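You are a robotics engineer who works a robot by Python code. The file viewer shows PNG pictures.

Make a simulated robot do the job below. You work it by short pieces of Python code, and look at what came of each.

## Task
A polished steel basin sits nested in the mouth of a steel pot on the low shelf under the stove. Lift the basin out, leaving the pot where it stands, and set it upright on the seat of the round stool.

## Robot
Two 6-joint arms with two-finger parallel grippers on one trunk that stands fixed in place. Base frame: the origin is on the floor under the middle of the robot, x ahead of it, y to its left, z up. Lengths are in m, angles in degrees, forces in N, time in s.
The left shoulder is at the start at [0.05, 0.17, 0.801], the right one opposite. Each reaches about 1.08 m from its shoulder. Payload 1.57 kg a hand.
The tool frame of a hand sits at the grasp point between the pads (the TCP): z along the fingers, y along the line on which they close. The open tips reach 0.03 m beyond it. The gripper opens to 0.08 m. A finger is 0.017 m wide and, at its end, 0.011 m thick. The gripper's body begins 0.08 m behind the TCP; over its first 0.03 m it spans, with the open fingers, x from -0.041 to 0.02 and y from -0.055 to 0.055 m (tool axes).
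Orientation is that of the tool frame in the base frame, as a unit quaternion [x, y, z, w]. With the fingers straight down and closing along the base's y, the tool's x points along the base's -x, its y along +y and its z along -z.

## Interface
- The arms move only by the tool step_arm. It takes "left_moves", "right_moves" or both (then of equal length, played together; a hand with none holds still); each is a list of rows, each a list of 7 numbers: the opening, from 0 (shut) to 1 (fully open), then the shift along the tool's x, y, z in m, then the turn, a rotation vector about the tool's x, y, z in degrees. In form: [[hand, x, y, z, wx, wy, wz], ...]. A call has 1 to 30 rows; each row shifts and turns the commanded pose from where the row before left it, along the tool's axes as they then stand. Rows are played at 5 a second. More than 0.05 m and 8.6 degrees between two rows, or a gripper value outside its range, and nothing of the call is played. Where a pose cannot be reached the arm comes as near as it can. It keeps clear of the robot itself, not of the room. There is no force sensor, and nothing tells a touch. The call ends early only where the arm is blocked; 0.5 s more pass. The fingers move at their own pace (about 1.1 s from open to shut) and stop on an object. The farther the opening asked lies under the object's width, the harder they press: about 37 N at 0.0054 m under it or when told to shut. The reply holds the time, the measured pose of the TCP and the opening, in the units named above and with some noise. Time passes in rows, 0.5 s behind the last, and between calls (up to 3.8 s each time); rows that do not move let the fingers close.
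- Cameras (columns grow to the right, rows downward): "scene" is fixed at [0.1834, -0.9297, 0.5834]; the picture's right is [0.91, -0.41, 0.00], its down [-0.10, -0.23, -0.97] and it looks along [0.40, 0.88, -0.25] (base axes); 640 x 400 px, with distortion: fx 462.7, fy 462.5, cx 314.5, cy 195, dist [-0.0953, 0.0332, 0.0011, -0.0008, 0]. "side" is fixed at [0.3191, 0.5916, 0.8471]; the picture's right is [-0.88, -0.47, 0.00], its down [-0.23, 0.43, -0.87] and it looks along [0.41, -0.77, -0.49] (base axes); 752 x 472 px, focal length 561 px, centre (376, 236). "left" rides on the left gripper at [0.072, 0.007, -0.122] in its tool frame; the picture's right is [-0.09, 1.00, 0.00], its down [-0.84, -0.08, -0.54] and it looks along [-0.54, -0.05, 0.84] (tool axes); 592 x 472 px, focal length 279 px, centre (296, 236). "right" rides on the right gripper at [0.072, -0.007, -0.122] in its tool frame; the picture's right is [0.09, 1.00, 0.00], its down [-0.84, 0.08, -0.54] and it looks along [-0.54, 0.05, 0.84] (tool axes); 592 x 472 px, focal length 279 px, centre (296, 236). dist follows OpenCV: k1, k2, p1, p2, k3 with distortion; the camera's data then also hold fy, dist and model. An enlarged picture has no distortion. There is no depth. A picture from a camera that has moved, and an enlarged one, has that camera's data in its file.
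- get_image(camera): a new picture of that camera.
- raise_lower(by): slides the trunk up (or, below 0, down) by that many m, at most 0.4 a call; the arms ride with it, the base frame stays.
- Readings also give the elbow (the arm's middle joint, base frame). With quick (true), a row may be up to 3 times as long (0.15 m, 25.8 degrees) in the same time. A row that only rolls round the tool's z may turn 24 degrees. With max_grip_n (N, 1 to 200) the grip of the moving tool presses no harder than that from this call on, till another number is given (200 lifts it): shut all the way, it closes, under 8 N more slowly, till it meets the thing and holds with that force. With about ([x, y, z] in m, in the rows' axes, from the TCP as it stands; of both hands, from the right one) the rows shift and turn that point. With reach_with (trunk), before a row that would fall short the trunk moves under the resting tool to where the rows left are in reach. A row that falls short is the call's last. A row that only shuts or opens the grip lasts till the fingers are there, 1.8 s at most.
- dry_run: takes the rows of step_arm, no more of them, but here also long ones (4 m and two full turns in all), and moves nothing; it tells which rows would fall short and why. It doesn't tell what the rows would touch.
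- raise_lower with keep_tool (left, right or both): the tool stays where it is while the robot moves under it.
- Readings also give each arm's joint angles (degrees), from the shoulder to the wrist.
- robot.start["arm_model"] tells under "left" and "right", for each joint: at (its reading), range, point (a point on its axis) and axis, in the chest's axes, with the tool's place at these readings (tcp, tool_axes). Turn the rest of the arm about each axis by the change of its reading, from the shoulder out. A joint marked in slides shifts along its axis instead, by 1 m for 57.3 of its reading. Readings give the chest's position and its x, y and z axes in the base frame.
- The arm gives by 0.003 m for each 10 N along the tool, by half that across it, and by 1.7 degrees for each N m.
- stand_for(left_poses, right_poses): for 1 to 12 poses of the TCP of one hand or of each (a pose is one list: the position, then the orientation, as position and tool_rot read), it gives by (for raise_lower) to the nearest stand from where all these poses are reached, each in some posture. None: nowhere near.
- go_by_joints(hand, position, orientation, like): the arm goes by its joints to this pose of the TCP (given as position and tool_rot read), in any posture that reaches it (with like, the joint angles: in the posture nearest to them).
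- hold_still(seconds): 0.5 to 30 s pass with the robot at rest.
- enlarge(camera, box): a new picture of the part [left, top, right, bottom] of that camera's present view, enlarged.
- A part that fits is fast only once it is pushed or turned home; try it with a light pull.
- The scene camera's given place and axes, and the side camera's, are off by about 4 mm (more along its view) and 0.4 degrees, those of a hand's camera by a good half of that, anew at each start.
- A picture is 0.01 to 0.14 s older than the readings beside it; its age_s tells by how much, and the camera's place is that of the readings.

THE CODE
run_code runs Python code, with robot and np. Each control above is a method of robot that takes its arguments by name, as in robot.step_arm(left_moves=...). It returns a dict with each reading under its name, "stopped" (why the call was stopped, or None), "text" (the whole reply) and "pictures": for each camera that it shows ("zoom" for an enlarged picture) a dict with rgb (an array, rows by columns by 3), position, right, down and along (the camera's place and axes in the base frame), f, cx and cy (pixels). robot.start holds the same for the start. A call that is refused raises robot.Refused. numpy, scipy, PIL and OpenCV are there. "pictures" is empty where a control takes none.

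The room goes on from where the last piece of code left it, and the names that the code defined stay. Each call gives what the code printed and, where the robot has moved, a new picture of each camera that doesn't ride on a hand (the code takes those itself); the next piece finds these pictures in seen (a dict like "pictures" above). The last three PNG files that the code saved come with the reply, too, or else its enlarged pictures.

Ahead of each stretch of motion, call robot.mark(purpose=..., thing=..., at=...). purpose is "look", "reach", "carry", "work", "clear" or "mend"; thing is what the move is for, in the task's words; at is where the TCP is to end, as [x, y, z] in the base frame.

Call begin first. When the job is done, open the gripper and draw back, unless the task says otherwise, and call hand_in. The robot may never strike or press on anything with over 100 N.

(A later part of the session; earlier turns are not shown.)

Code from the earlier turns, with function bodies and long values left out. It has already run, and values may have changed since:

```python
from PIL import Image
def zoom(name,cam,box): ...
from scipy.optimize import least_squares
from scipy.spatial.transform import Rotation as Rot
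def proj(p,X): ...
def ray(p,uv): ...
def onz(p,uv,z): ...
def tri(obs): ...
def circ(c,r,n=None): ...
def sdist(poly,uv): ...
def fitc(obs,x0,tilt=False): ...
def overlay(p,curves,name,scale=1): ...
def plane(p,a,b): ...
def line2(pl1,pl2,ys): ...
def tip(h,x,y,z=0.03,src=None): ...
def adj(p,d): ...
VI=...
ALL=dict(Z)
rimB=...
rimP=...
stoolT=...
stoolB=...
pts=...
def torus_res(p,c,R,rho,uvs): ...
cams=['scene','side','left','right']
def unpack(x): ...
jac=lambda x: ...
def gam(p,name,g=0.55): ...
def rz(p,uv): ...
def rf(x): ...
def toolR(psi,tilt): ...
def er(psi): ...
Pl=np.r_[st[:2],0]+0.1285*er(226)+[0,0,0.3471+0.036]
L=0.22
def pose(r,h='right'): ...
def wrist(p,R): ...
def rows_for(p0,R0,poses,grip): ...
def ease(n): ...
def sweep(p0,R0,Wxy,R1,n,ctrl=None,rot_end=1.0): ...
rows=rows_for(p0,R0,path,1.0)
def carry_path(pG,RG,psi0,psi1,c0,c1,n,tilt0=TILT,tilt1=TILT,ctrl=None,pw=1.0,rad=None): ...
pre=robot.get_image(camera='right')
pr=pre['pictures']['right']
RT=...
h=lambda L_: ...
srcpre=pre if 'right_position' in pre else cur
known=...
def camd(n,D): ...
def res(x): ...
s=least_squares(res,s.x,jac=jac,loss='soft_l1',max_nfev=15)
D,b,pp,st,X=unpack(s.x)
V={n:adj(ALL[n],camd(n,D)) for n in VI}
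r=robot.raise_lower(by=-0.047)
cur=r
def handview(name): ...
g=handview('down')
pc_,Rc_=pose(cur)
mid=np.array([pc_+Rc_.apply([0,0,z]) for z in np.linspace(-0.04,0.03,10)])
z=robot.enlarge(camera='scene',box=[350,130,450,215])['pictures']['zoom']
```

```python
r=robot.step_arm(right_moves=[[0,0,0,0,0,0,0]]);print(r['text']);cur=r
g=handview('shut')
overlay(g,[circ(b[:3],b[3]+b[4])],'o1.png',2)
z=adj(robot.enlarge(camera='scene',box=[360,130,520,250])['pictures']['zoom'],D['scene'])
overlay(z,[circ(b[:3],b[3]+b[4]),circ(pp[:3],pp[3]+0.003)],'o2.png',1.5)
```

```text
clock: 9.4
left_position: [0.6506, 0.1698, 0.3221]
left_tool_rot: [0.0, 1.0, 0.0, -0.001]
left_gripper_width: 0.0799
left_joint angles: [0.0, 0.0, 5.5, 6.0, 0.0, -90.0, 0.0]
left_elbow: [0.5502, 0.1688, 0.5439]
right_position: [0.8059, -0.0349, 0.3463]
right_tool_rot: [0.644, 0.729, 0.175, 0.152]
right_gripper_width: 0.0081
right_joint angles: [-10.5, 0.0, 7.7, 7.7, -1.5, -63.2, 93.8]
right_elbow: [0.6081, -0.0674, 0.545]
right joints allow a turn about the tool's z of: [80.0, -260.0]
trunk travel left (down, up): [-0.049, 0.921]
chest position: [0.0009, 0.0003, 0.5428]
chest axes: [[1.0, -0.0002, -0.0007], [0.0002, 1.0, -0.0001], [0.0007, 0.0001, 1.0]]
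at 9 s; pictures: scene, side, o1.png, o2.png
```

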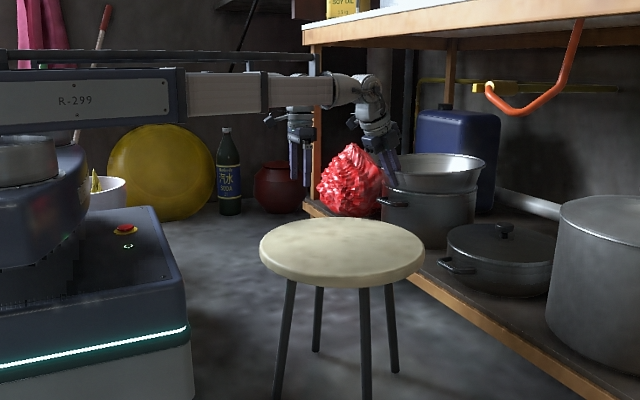

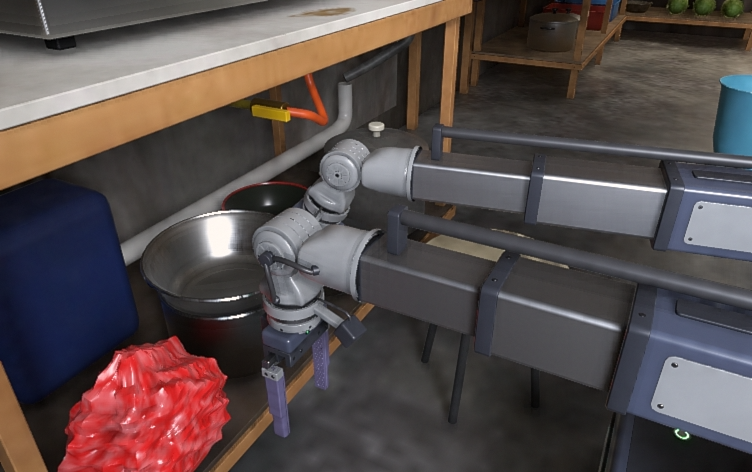

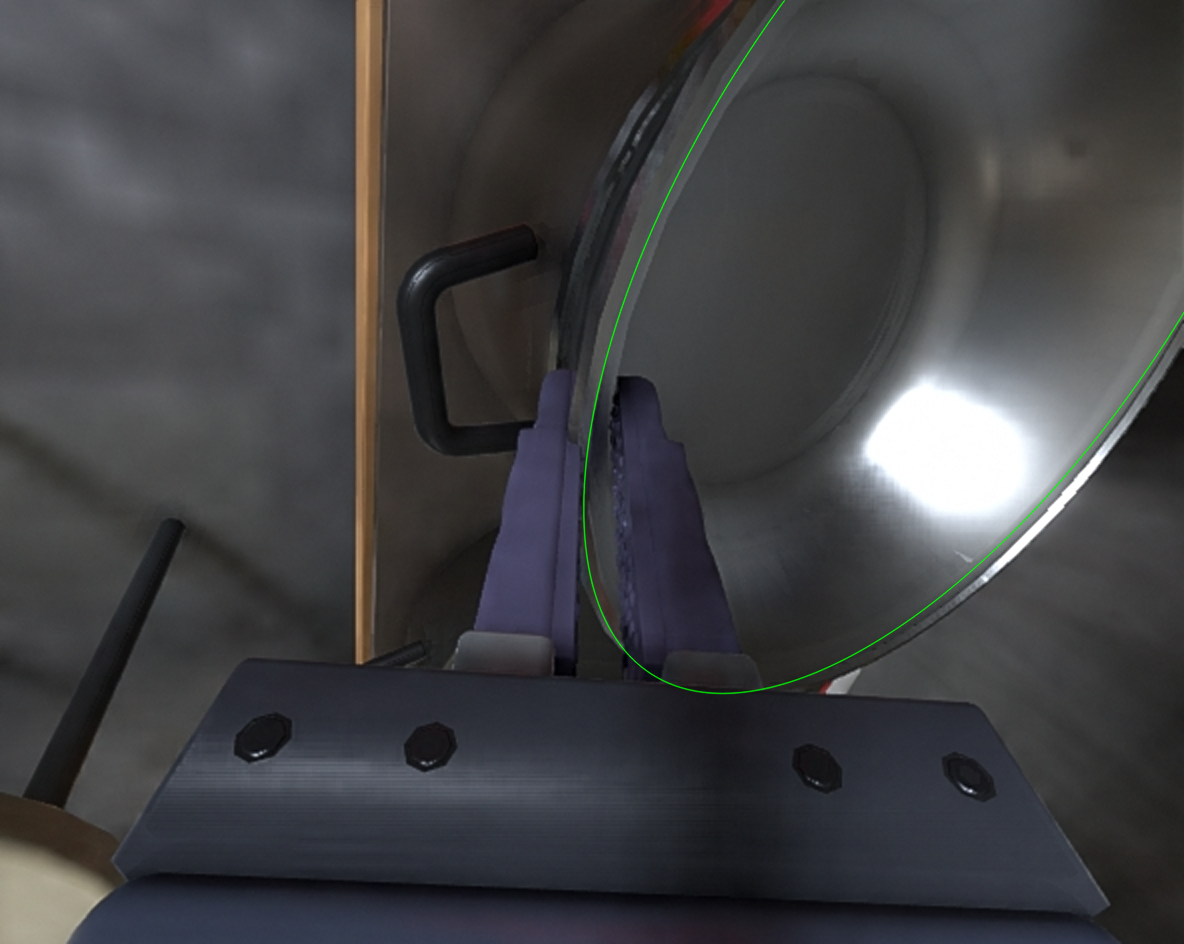

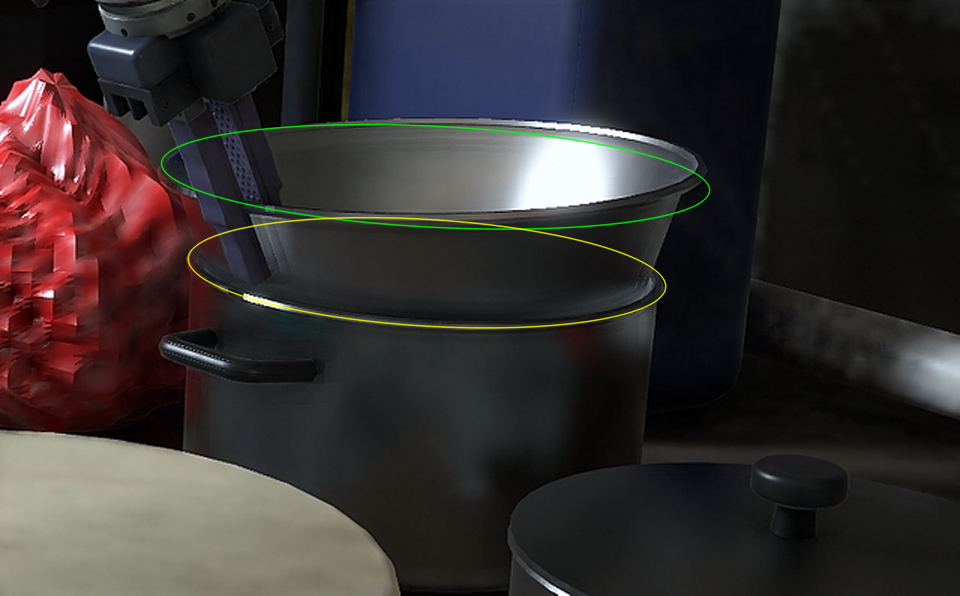

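```python
robot.mark(purpose='carry',thing='polished steel basin',at=[float(v) for v in Pl])
r=robot.raise_lower(by=0.065);print(r['text']);cur=r
g=handview('lift')
up=np.array([0,0,0.065])
overlay(g,[circ(b[:3]+up,b[3]+b[4])],'o1.png',2)
V['ls']=adj(robot.enlarge(camera='scene',box=[360,105,520,225])['pictures']['zoom'],D['scene'])
V['ld']=adj(robot.enlarge(camera='side',box=[115,160,335,340])['pictures']['zoom'],D['side'])
gam(V['ls'],'o2.png',0.6);gam(V['ld'],'o3.png',0.7)
```

```text
clock: 10.8
left_position: [0.6516, 0.1701, 0.3869]
left_tool_rot: [0.0, 1.0, 0.0, -0.001]
left_gripper_width: 0.0799
left_joint angles: [0.0, 0.0, 5.5, 6.0, 0.0, -90.0, 0.0]
left_elbow: [0.5485, 0.1698, 0.6078]
right_position: [0.8049, -0.0348, 0.4102]
right_tool_rot: [0.638, 0.735, 0.175, 0.152]
right_gripper_width: 0.0066
right_joint angles: [-10.5, 0.0, 7.7, 7.7, -1.2, -63.2, 92.7]
right_elbow: [0.6057, -0.0672, 0.6063]
trunk travel left (down, up): [-0.114, 0.856]
chest position: [0.0003, 0.0019, 0.606]
chest axes: [[1.0, 0.0, -0.0009], [0.0, 1.0, -0.0002], [0.0009, 0.0002, 1.0]]
at 11 s; pictures: scene, side, o1.png, o2.png, o3.png
```

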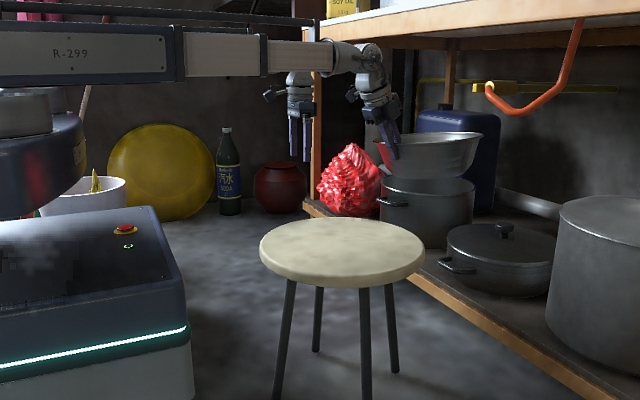

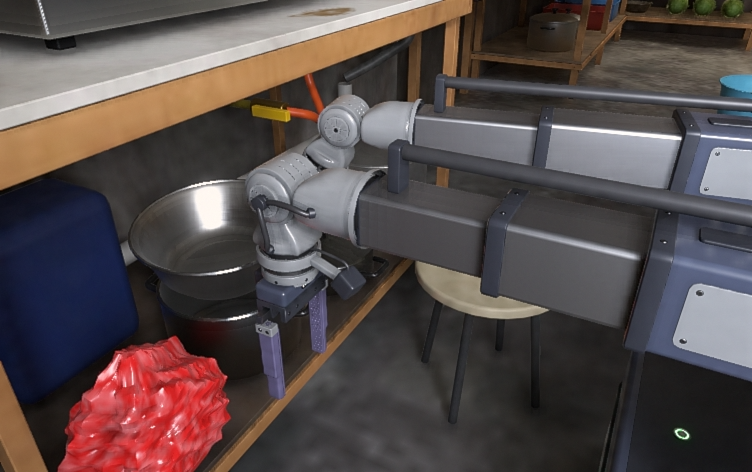

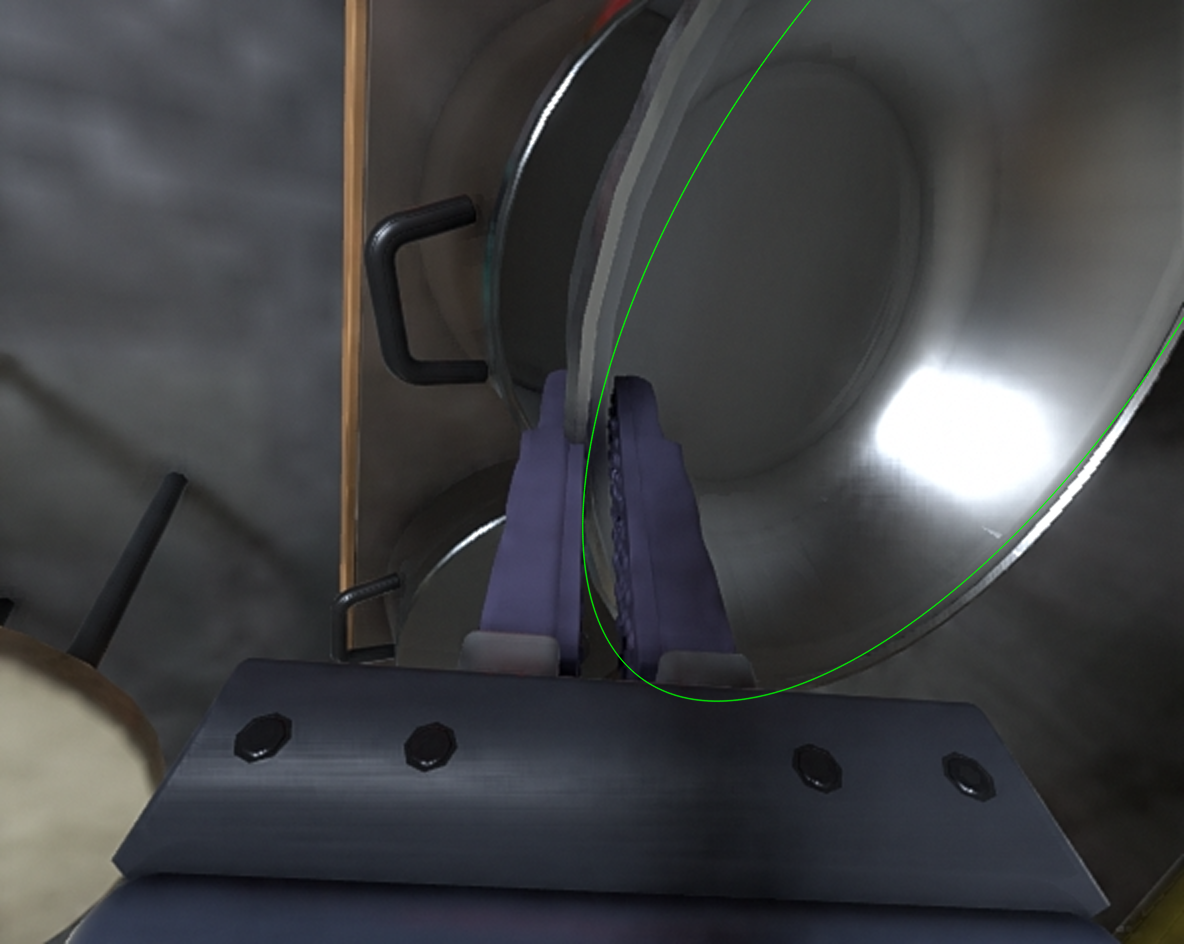

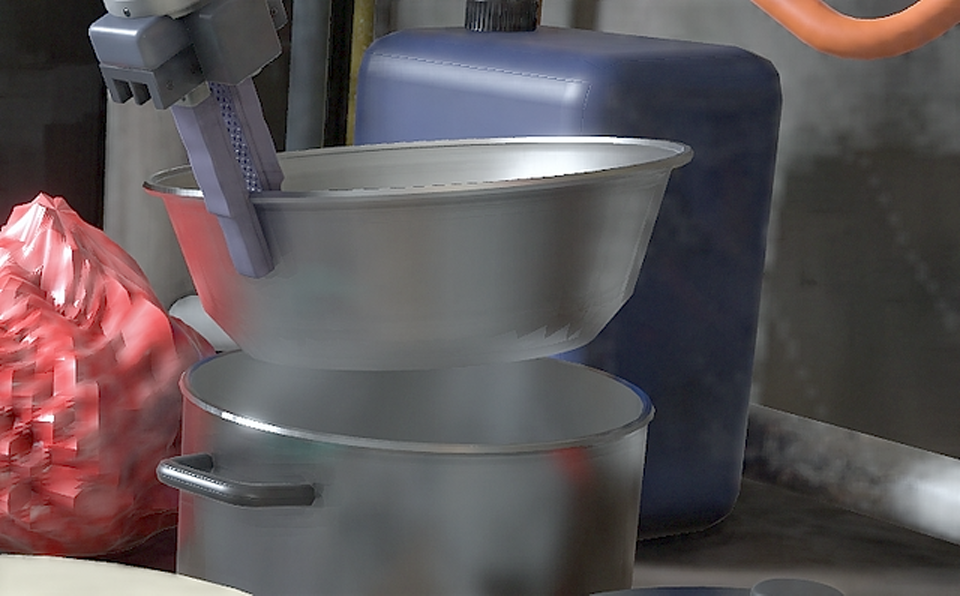

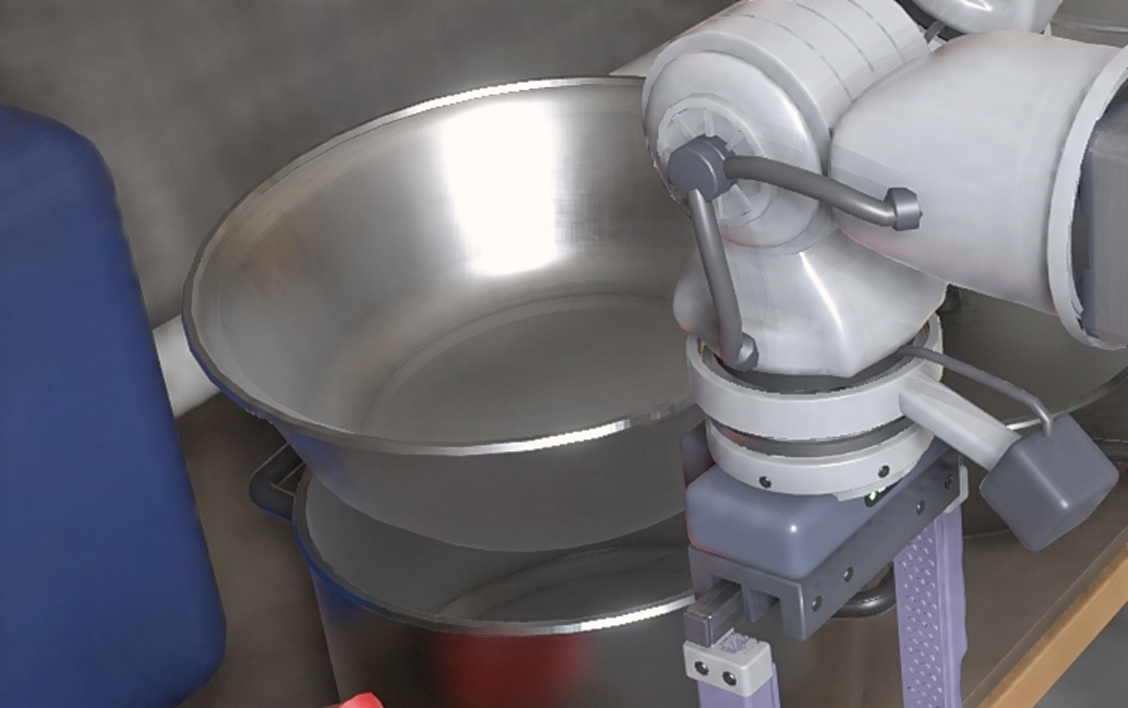

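```python
h15=lambda L_:[((u+0.5)/1.5-0.5,(v+0.5)/1.5-0.5) for u,v in L_]
ob={'ls':h15([(143,186),(693,154),(560,136),(450,138),(330,148),(650,139),(300,205),(400,203),(500,197),(600,185),(670,169),(190,197)]),
'ld':h15([(182,305),(230,208),(300,156),(400,110),(550,77),(630,77),(215,380),(300,430),(400,453),(500,455),(600,439),(680,413)]),
'lift':h([(1110,465),(1020,563),(950,622),(850,677),(1170,340),(580,330),(612,190),(665,70),(583,550)])}
def tor_res(p,C,rho,uvs):
    poly=proj(p,C);out=[]
    for uv in uvs:
        i=np.argmin(np.linalg.norm(poly-uv,axis=1));dep=(C[i]-p['position'])@p['along']
        out.append((-sdist(poly,uv)*dep/p['f']-rho)/0.001)
    return out
def fitpose(ob,x0):
    def rf(x):
        C=circ(x[:3],0.1340,[x[3],x[4],1]);o=[]
        for n,u in ob.items(): o+=tor_res(V[n],C,0.0026,u)
        return np.array(o)
    s=least_squares(rf,x0,loss='soft_l1',jac=lambda x:np.array([(rf(x+e*2e-4)-rf(x-e*2e-4))/4e-4 for e in np.eye(5)]).T)
    return s.x,np.round(s.fun,1)
xl,rr=fitpose(ob,[0.93,0,0.43,-0.05,0.0]);print(xl,np.degrees(np.arctan(xl[3:])),rr)
nl=np.r_[xl[3:],1];nl/=np.linalg.norm(nl)
for n,f,sc in(('ls','o1.png',1.5),('ld','o2.png',1.5),('lift','o3.png',2)):
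    overlay(V[n],[circ(xl[:3],0.1366,nl),circ(xl[:3]-0.091*nl,0.089,nl),circ(pp[:3],0.1177)],f,sc)
```

```text
[ 0.926  -0.0014  0.4194 -0.0487  0.0903] [-2.7862  5.157 ] [ 0.2  0.2  0.3  0.7 -0.4  0.4 -0.1  0.4  0.7  0.3 -0.9 -2.4  0.4 -0.4 -1.2 -0.8  0.5 -0.1 -0.2 -0.7  0.   0.7  0.7  0.4  1.9  0.4  0.1 -0.7 -5.7
 -0.8 -0.2 -0.8 -0.1]
at 11 s; pictures: o1.png, o2.png, o3.png
```

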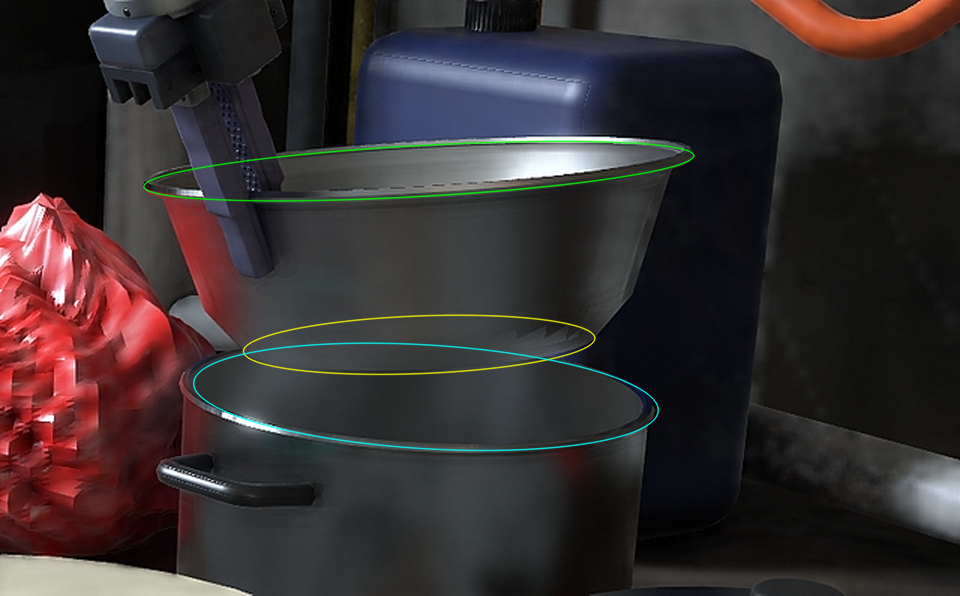

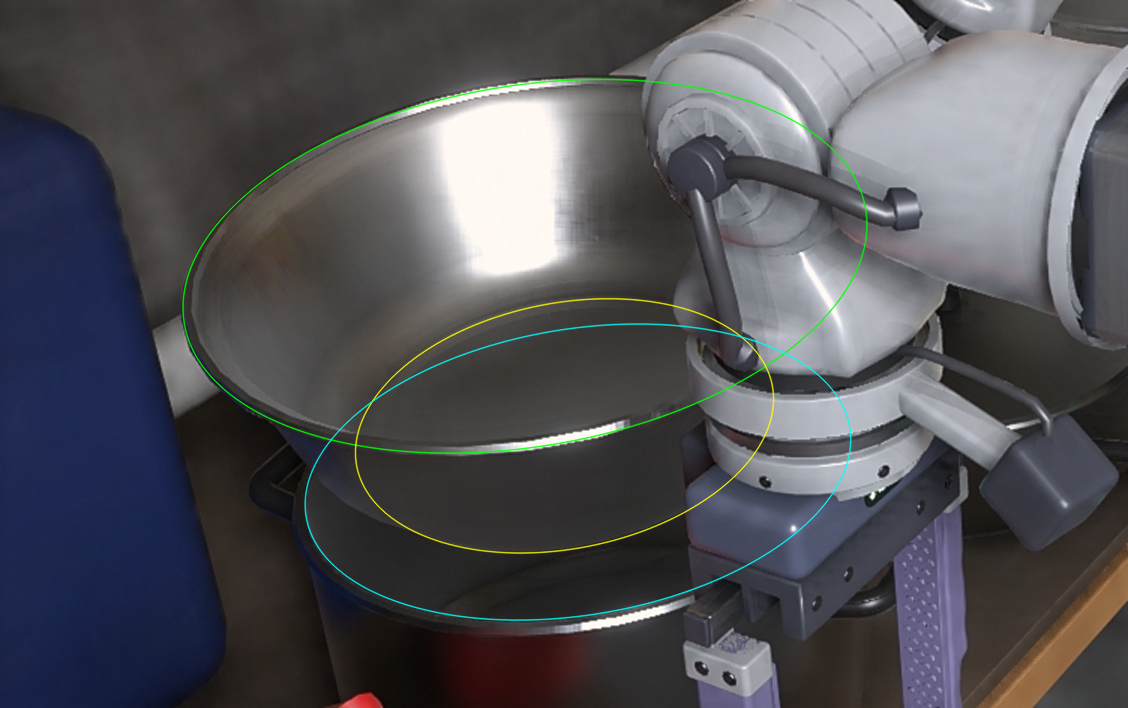

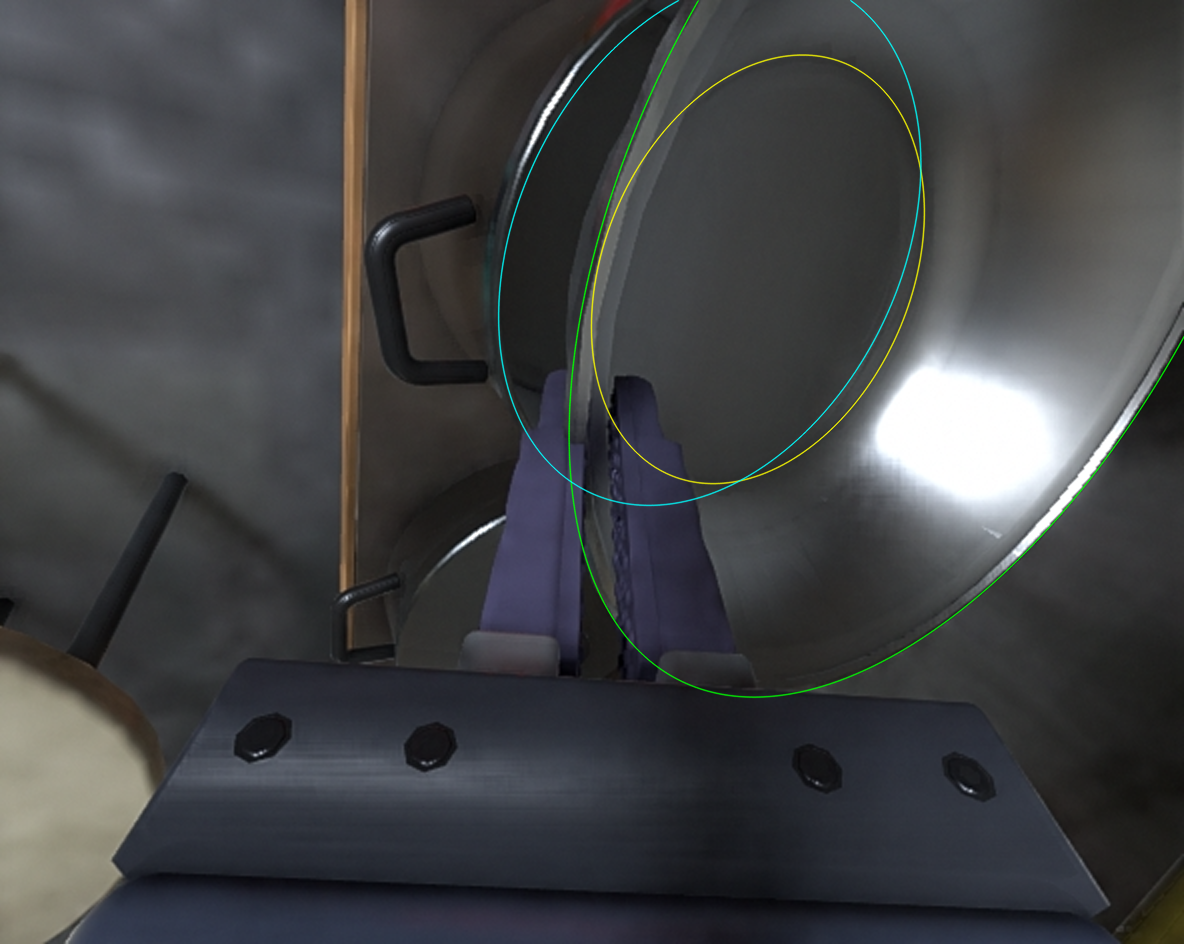

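```python
pL,RL=pose(cur);WL=wrist(pL,RL)
c_t=RL.inv().apply(xl[:3]-WL);n_t=RL.inv().apply(nl)
ax=np.cross(nl,[0,0,1]);lev=ax/np.linalg.norm(ax)*np.arcsin(np.linalg.norm(ax))
def carry(dpsi,n):
    out=[];info=[]
    for s_ in ease(n):
        k=np.clip((s_-0.15)/0.7,0,1)
        R=Rot.from_euler('z',dpsi*s_,degrees=True)*Rot.from_rotvec(lev*k)*RL
        c=xl[:2]+(st[:2]-xl[:2])*s_
        off=R.apply(c_t);W=np.r_[c-off[:2],WL[2]]
        nn=R.apply(n_t);C=W+off
        low=circ(C-0.092*nn,0.089,nn)[:,2].min()
        out.append((W+R.apply([0,0,L]),R));info.append(np.r_[C,low,np.linalg.norm(W[:2]-[0.05,-0.17]),W[:2]])
    return out,np.array(info)
for dpsi in (38,):
    cp,info=carry(dpsi,26);print(info)
    rows=rows_for(pL,RL,cp,0.0)
    print(np.round([[np.linalg.norm(r_[1:4]),np.linalg.norm(r_[4:])] for r_ in rows],3).T)
    print(robot.dry_run(right_moves=rows)['text'])
print(cp[-1][0],cp[-1][1].as_matrix())
```

```text
[[ 0.9186 -0.0067  0.4194  0.3188  0.6596  0.6999 -0.0568]
 [ 0.9095 -0.0131  0.4194  0.3188  0.6499  0.6917 -0.0666]
 [ 0.899  -0.0206  0.4194  0.3188  0.6388  0.6822 -0.0781]
 [ 0.8871 -0.0291  0.4194  0.3188  0.6264  0.6714 -0.091 ]
 [ 0.8737 -0.0387  0.4194  0.3188  0.613   0.6595 -0.1055]
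 [ 0.8591 -0.0491  0.4192  0.3189  0.599   0.647  -0.1218]
 [ 0.8433 -0.0603  0.4189  0.319   0.5848  0.634  -0.1396]
 [ 0.8265 -0.0723  0.4185  0.3191  0.5704  0.6203 -0.1586]
 [ 0.8089 -0.085   0.4181  0.3193  0.5562  0.6061 -0.1784]
 [ 0.7905 -0.0981  0.4177  0.3194  0.5424  0.5916 -0.1988]
 [ 0.7715 -0.1116  0.4173  0.3196  0.5293  0.577  -0.2197]
 [ 0.7522 -0.1254  0.4169  0.3198  0.5172  0.5623 -0.2409]
 [ 0.7327 -0.1393  0.4165  0.3201  0.5063  0.5478 -0.262 ]
 [ 0.7132 -0.1532  0.4161  0.3203  0.4966  0.5336 -0.283 ]
 [ 0.6938 -0.167   0.4157  0.3205  0.4883  0.5197 -0.3035]
 [ 0.6749 -0.1806  0.4154  0.3208  0.4815  0.5064 -0.3235]
 [ 0.6565 -0.1937  0.415   0.3211  0.4761  0.4937 -0.3426]
 [ 0.6388 -0.2063  0.4147  0.3214  0.4719  0.4816 -0.3608]
 [ 0.622  -0.2183  0.4144  0.3216  0.469   0.4704 -0.3779]
 [ 0.6062 -0.2296  0.4142  0.3219  0.4671  0.46   -0.3938]
 [ 0.5916 -0.24    0.414   0.322   0.4656  0.4501 -0.4081]
 [ 0.5783 -0.2495  0.414   0.322   0.4642  0.4406 -0.4208]
 [ 0.5663 -0.258   0.414   0.322   0.4635  0.4322 -0.4322]
 [ 0.5558 -0.2655  0.414   0.322   0.4632  0.4249 -0.442 ]
 [ 0.5468 -0.272   0.414   0.322   0.4632  0.4186 -0.4505]
 [ 0.5393 -0.2773  0.414   0.322   0.4634  0.4134 -0.4574]]
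[[0.01  0.012 0.014 0.016 0.017 0.019 0.02  0.022 0.023 0.023 0.024 0.024 0.024 0.024 0.024 0.023 0.023 0.022 0.02  0.019 0.018 0.016 0.014 0.013
  0.011 0.009]
 [0.734 0.885 1.033 1.176 1.311 1.449 1.587 1.691 1.779 1.852 1.907 1.944 1.963 1.963 1.944 1.907 1.852 1.779 1.691 1.587 1.449 1.311 1.176 1.033
  0.885 0.734]]
every row is in reach
[ 0.4637 -0.3779  0.4077] [[-0.7158  0.6598  0.2286]
 [ 0.6917  0.6252  0.3615]
 [ 0.0956  0.4169 -0.9039]]
at 11 s; pictures: scene, side
```

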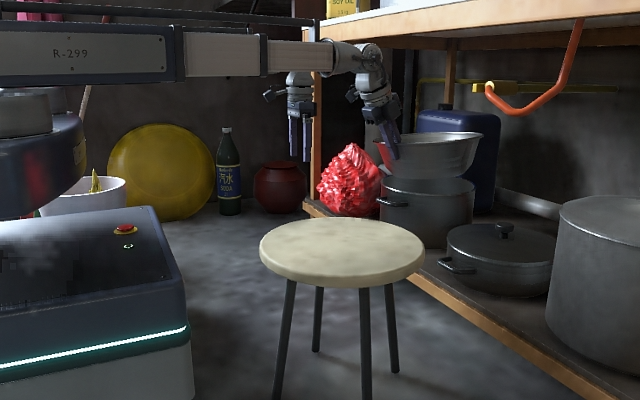

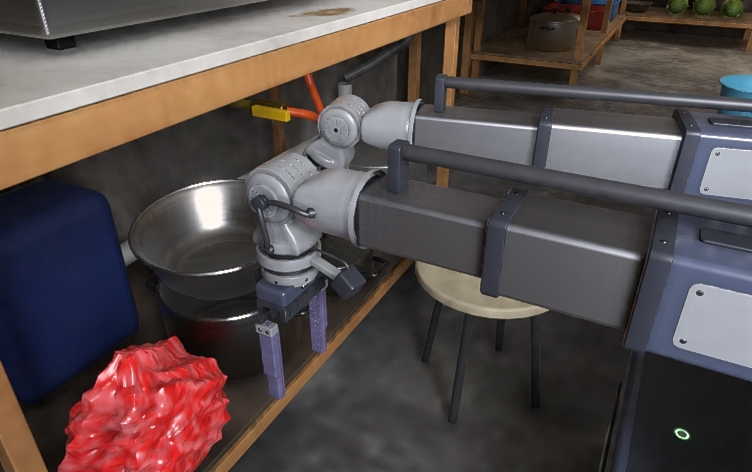

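```python
robot.mark(purpose='carry',thing='polished steel basin',at=[float(v) for v in cp[-1][0]-[0,0,0.022]])
r=robot.step_arm(right_moves=rows);print(r['text']);cur=r
pN,RN=pose(cur);WN=wrist(pN,RN);cN=WN+RN.apply(c_t);nN=RN.apply(n_t);print(cN,nN)
g=handview('ov')
V['os']=adj(robot.enlarge(camera='scene',box=[245,140,440,300])['pictures']['zoom'],D['scene'])
V['od']=adj(robot.enlarge(camera='side',box=[400,160,600,330])['pictures']['zoom'],D['side'])
for n,f,sc in(('os','o1.png',1.5),('od','o2.png',1.5),('ov','o3.png',2)):
    overlay(V[n],[circ(cN,0.1366,nN),circ(cN-0.091*nN,0.089,nN),circ(st[:3]-[0,0,0.003],0.1385)],f,sc)
```

```text
clock: 16.9
left_position: [0.6514, 0.1699, 0.3874]
left_tool_rot: [0.0, 1.0, 0.0, 0.0]
left_gripper_width: 0.0799
left_joint angles: [0.0, 0.0, 5.5, 6.0, 0.0, -90.0, 0.0]
left_elbow: [0.5485, 0.1698, 0.6078]
right_position: [0.4627, -0.376, 0.4087]
right_tool_rot: [0.376, 0.9, 0.216, 0.039]
right_gripper_width: 0.0066
right_joint angles: [38.2, 0.0, 1.7, 1.7, 25.2, -92.2, 7.7]
right_elbow: [0.3329, -0.3936, 0.6088]
right joints allow a turn about the tool's z of: [160.0, -180.0]
trunk travel left (down, up): [-0.114, 0.856]
chest position: [0.0, 0.0015, 0.6061]
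chest axes: [[1.0, 0.0, -0.0004], [0.0, 1.0, 0.0004], [0.0004, -0.0004, 1.0]]
[ 0.5386 -0.2756  0.4151] [-0.0034  0.0013  1.    ]
at 17 s; pictures: scene, side, o1.png, o2.png, o3.png
```

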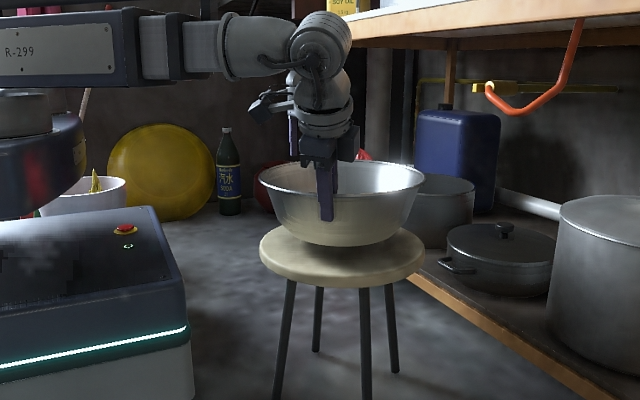

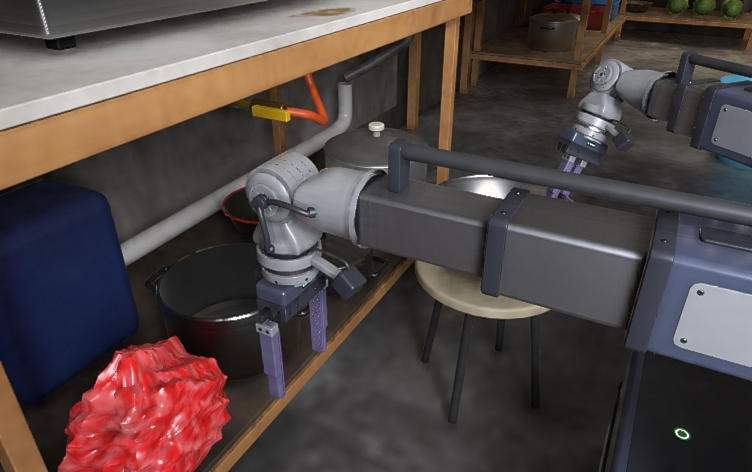

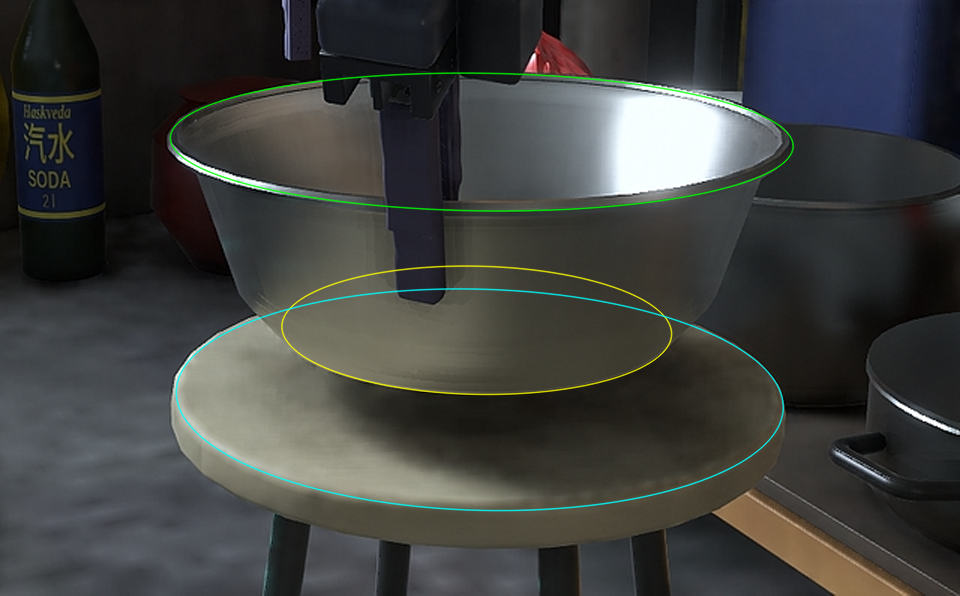

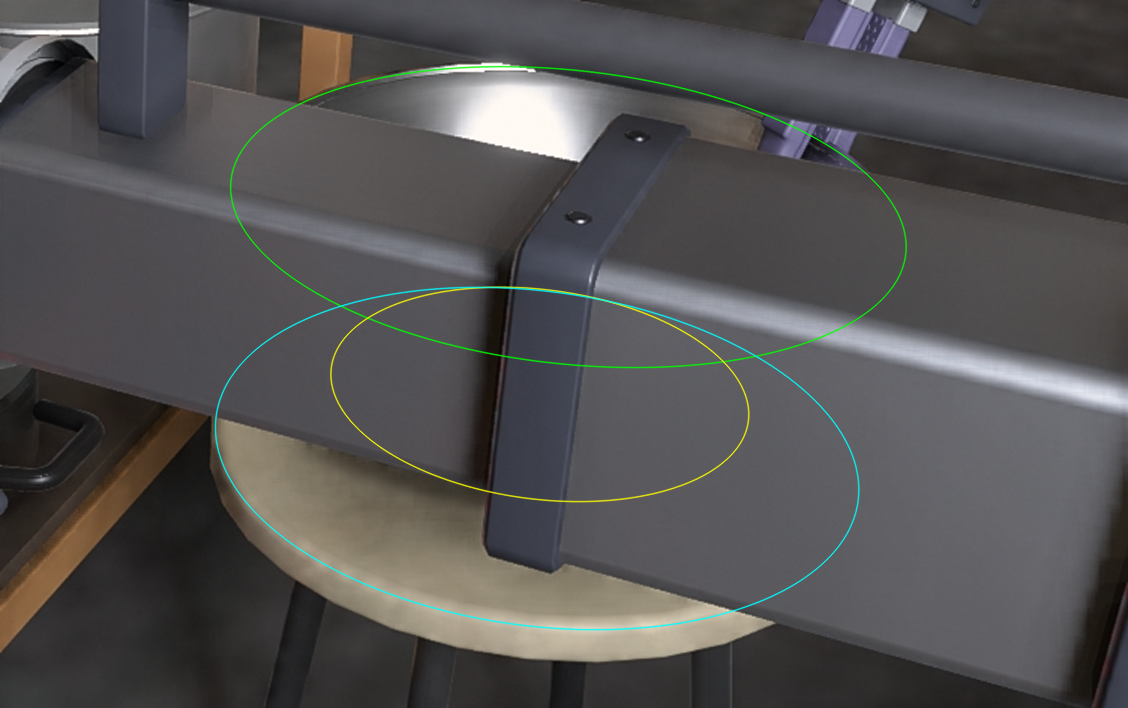

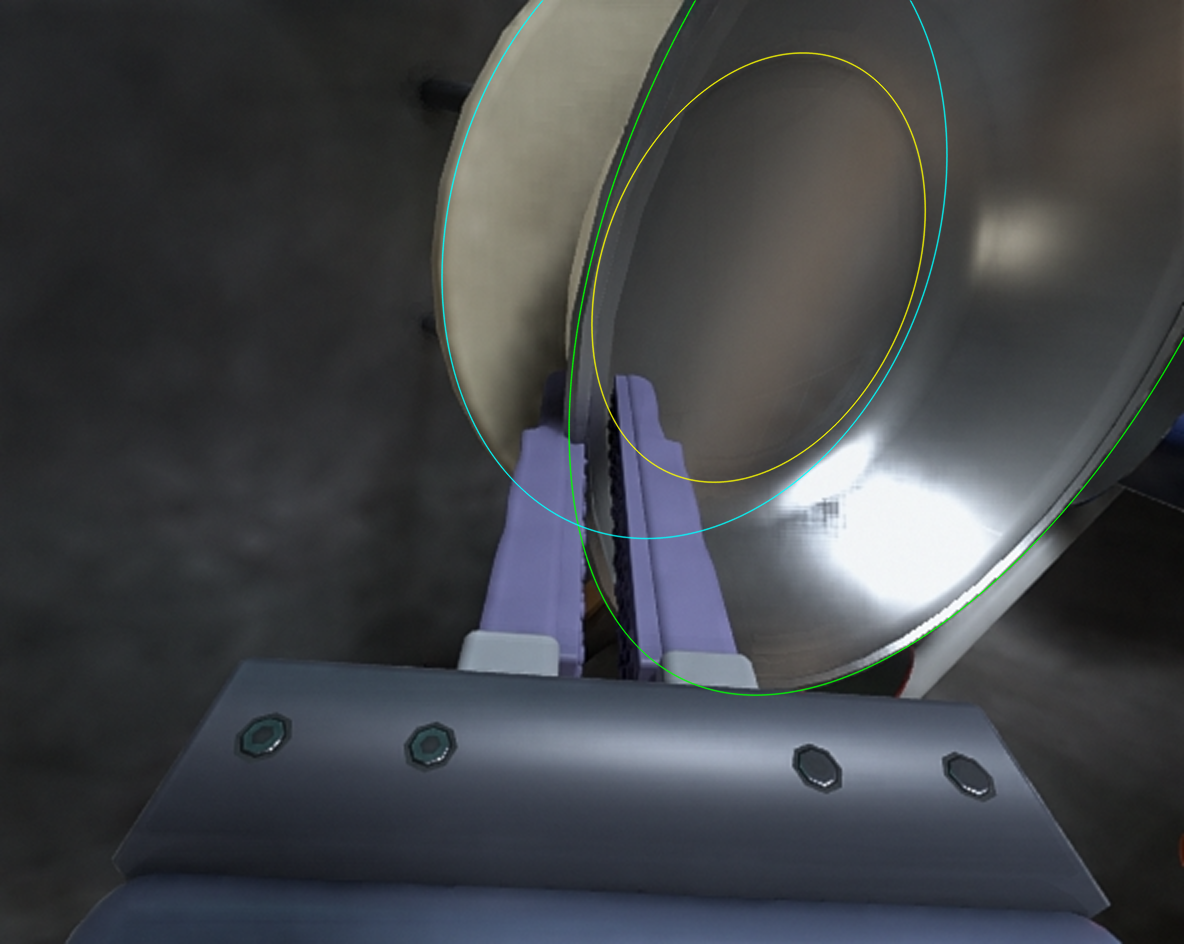

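```python
r=robot.raise_lower(by=-0.0245);print(r['text']);cur=r
pN,RN=pose(cur);WN=wrist(pN,RN);cN=WN+RN.apply(c_t);nN=RN.apply(n_t);print(cN,nN)
g=handview('set')
V['ss']=adj(robot.enlarge(camera='scene',box=[245,140,440,300])['pictures']['zoom'],D['scene'])
gam(V['ss'],'o1.png',0.7)
overlay(V['ss'],[circ(cN,0.1366,nN),circ(cN-0.091*nN,0.089,nN)],'o2.png',1.5)
overlay(g,[circ(cN,0.1366,nN)],'o3.png',2)
```

```text
clock: 17.9
left_position: [0.6507, 0.1718, 0.3626]
left_tool_rot: [0.0, 1.0, 0.0, 0.0]
left_gripper_width: 0.0799
left_joint angles: [0.0, 0.0, 5.5, 6.0, 0.0, -90.0, 0.0]
left_elbow: [0.5529, 0.1721, 0.5825]
right_position: [0.4627, -0.3744, 0.3841]
right_tool_rot: [0.376, 0.9, 0.216, 0.038]
right_gripper_width: 0.0066
right_joint angles: [38.2, 0.0, 1.7, 1.7, 25.3, -92.3, 7.7]
right_elbow: [0.3346, -0.3931, 0.5853]
trunk travel left (down, up): [-0.089, 0.881]
chest position: [-0.0001, 0.0006, 0.5832]
chest axes: [[1.0, 0.0, -0.0004], [0.0, 1.0, 0.0004], [0.0004, -0.0004, 1.0]]
[ 0.5385 -0.274   0.3905] [-0.0016  0.0005  1.    ]
at 18 s; pictures: scene, side, o1.png, o2.png, o3.png
```

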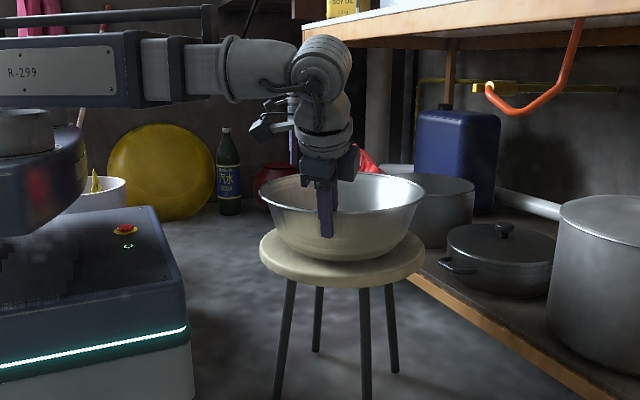

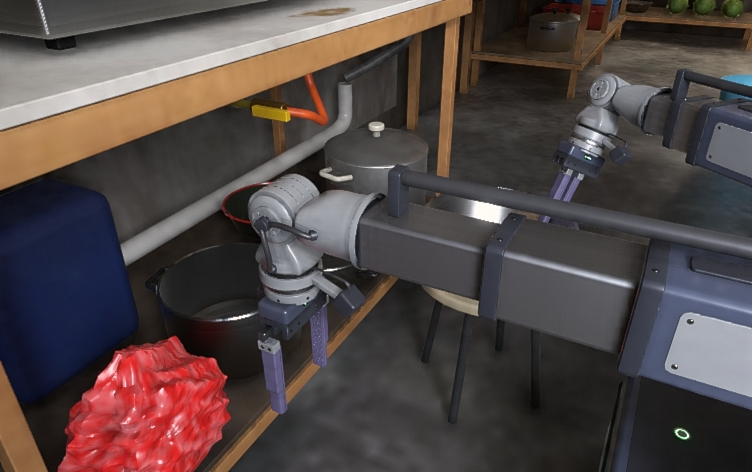

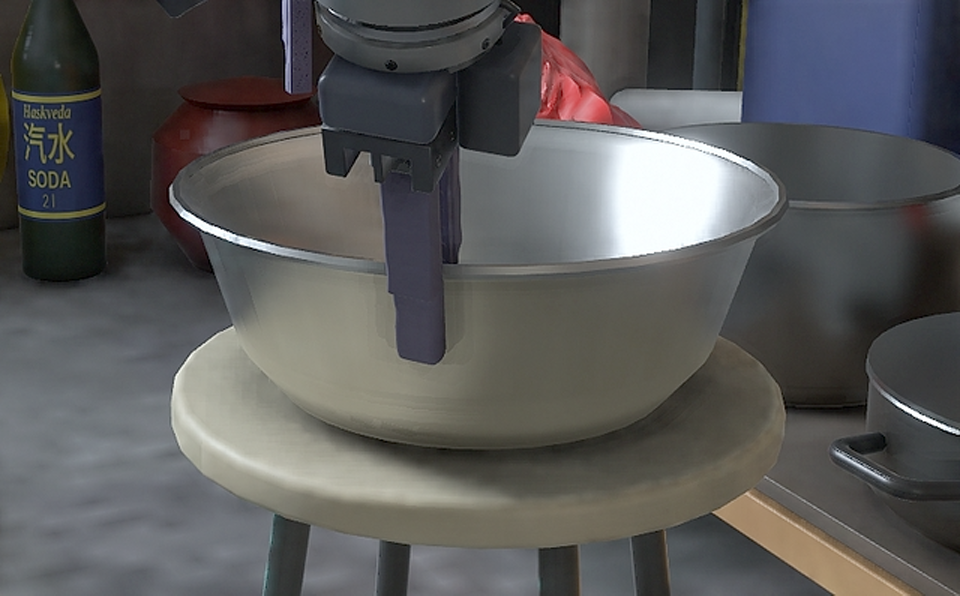

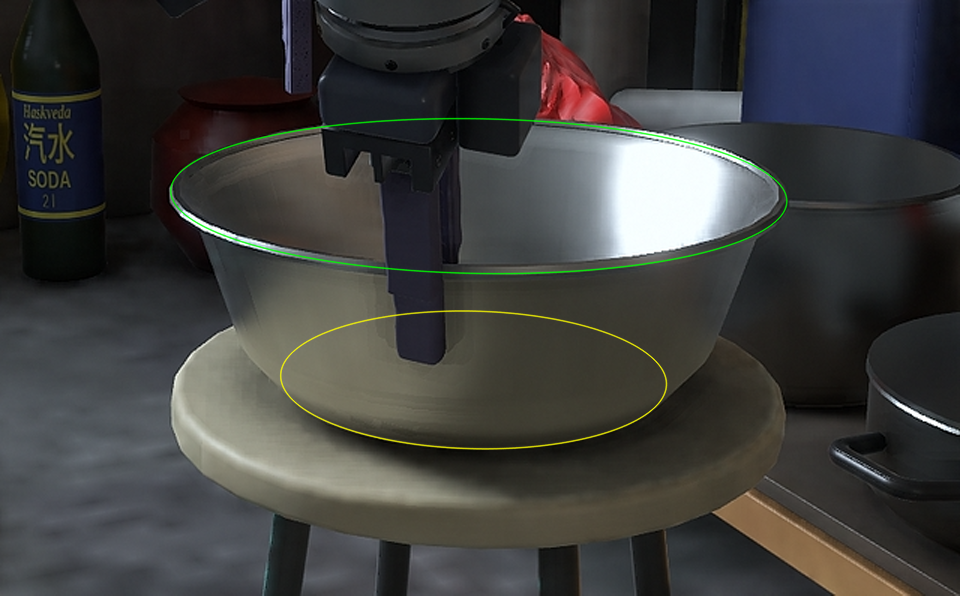

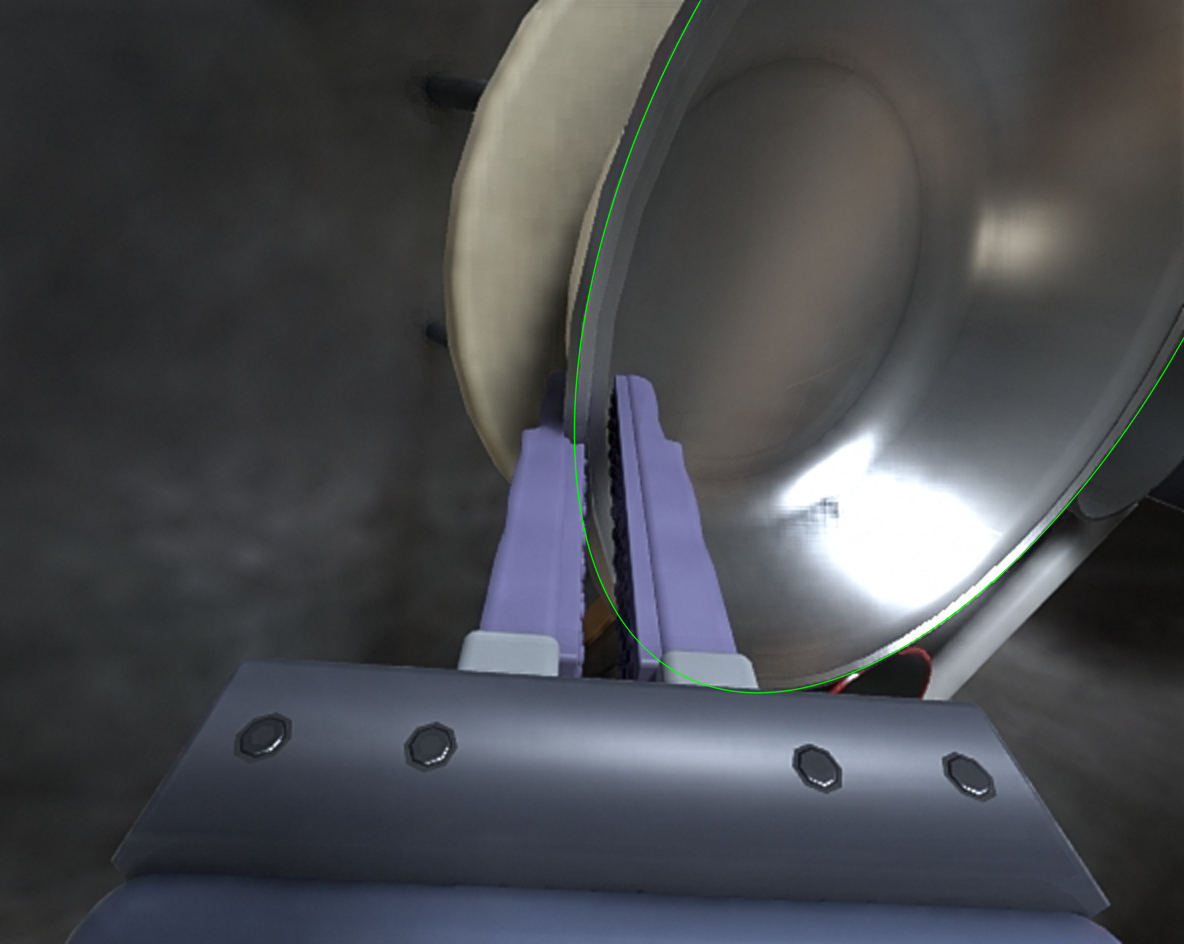

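```python
V['sc']=adj(robot.enlarge(camera='scene',box=[280,225,400,290])['pictures']['zoom'],D['scene'])
gam(V['sc'],'o1.png',0.6)
a=V['ov']['rgb'].astype(int);c=V['set']['rgb'].astype(int)
Image.fromarray(np.clip(np.abs(a-c)*3,0,255).astype(np.uint8)).resize((1184,944)).save('o2.png')
```

```text
at 18 s; pictures: o1.png, o2.png
```

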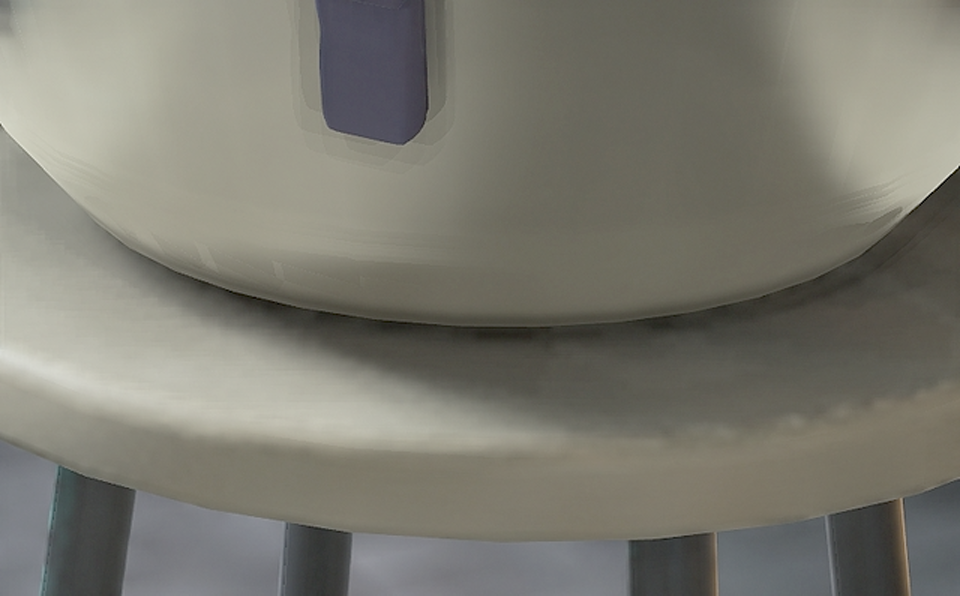

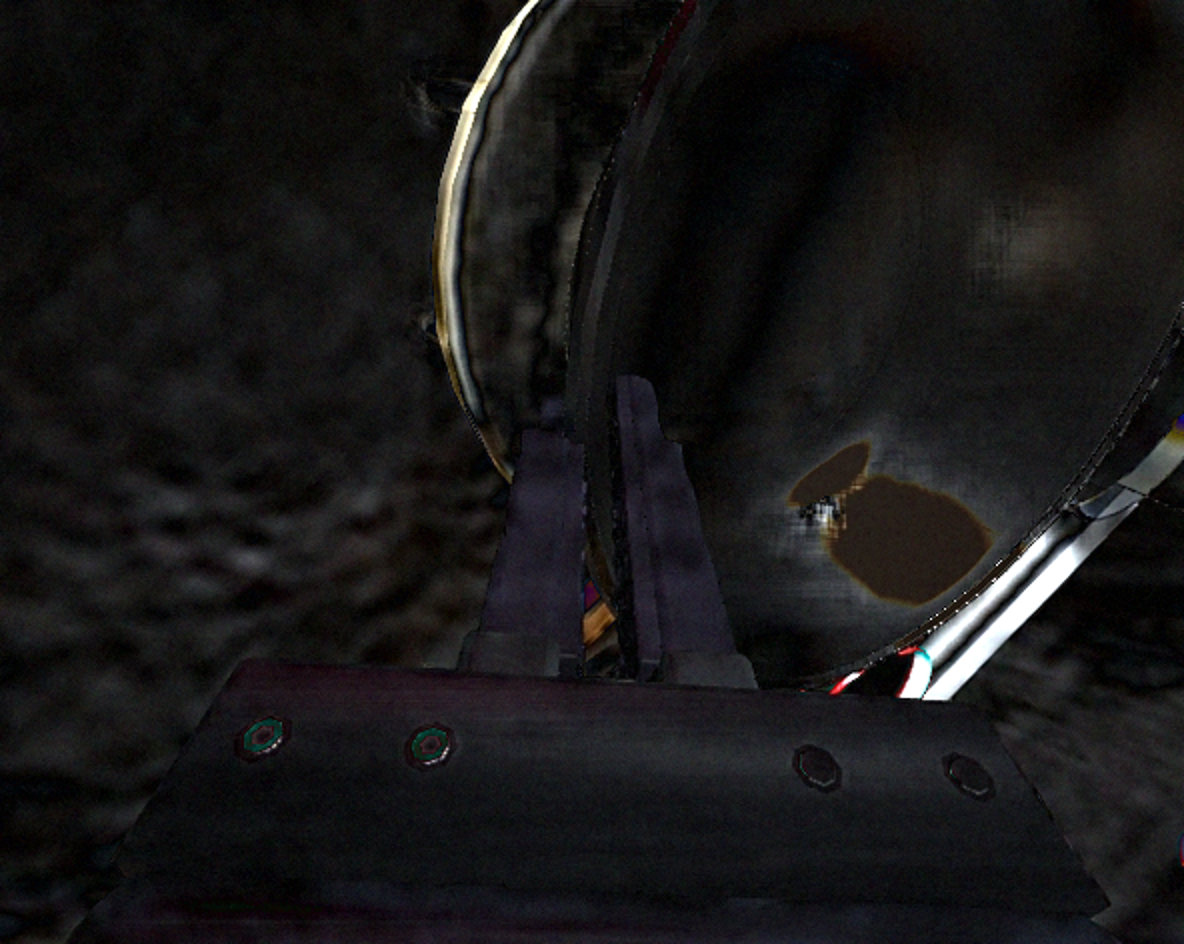

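```python
r=robot.raise_lower(by=-0.003);print(r['text']);cur=r
g=handview('set2')
V['sc2']=adj(robot.enlarge(camera='scene',box=[280,225,400,290])['pictures']['zoom'],D['scene'])
gam(V['sc2'],'o1.png',0.6)
a=V['set2']['rgb'].astype(int);c=V['set']['rgb'].astype(int)
Image.fromarray(np.clip(np.abs(a-c)*3,0,255).astype(np.uint8)).resize((1184,944)).save('o2.png')
```

```text
clock: 18.4
left_position: [0.6495, 0.1713, 0.3607]
left_tool_rot: [0.0, 1.0, 0.0, 0.0]
left_gripper_width: 0.0799
left_joint angles: [0.0, 0.0, 5.5, 6.0, 0.0, -90.0, 0.0]
left_elbow: [0.552, 0.171, 0.58]
right_position: [0.4639, -0.3764, 0.3819]
right_tool_rot: [0.377, 0.899, 0.221, 0.037]
right_gripper_width: 0.0066
right_joint angles: [38.4, 0.0, 1.8, 1.8, 25.7, -92.7, 7.7]
right_elbow: [0.3355, -0.3986, 0.5797]
trunk travel left (down, up): [-0.086, 0.884]
chest position: [0.0002, 0.0002, 0.5806]
chest axes: [[1.0, 0.0, -0.0001], [0.0, 1.0, 0.0002], [0.0001, -0.0002, 1.0]]
at 18 s; pictures: scene, side, o1.png, o2.png
```

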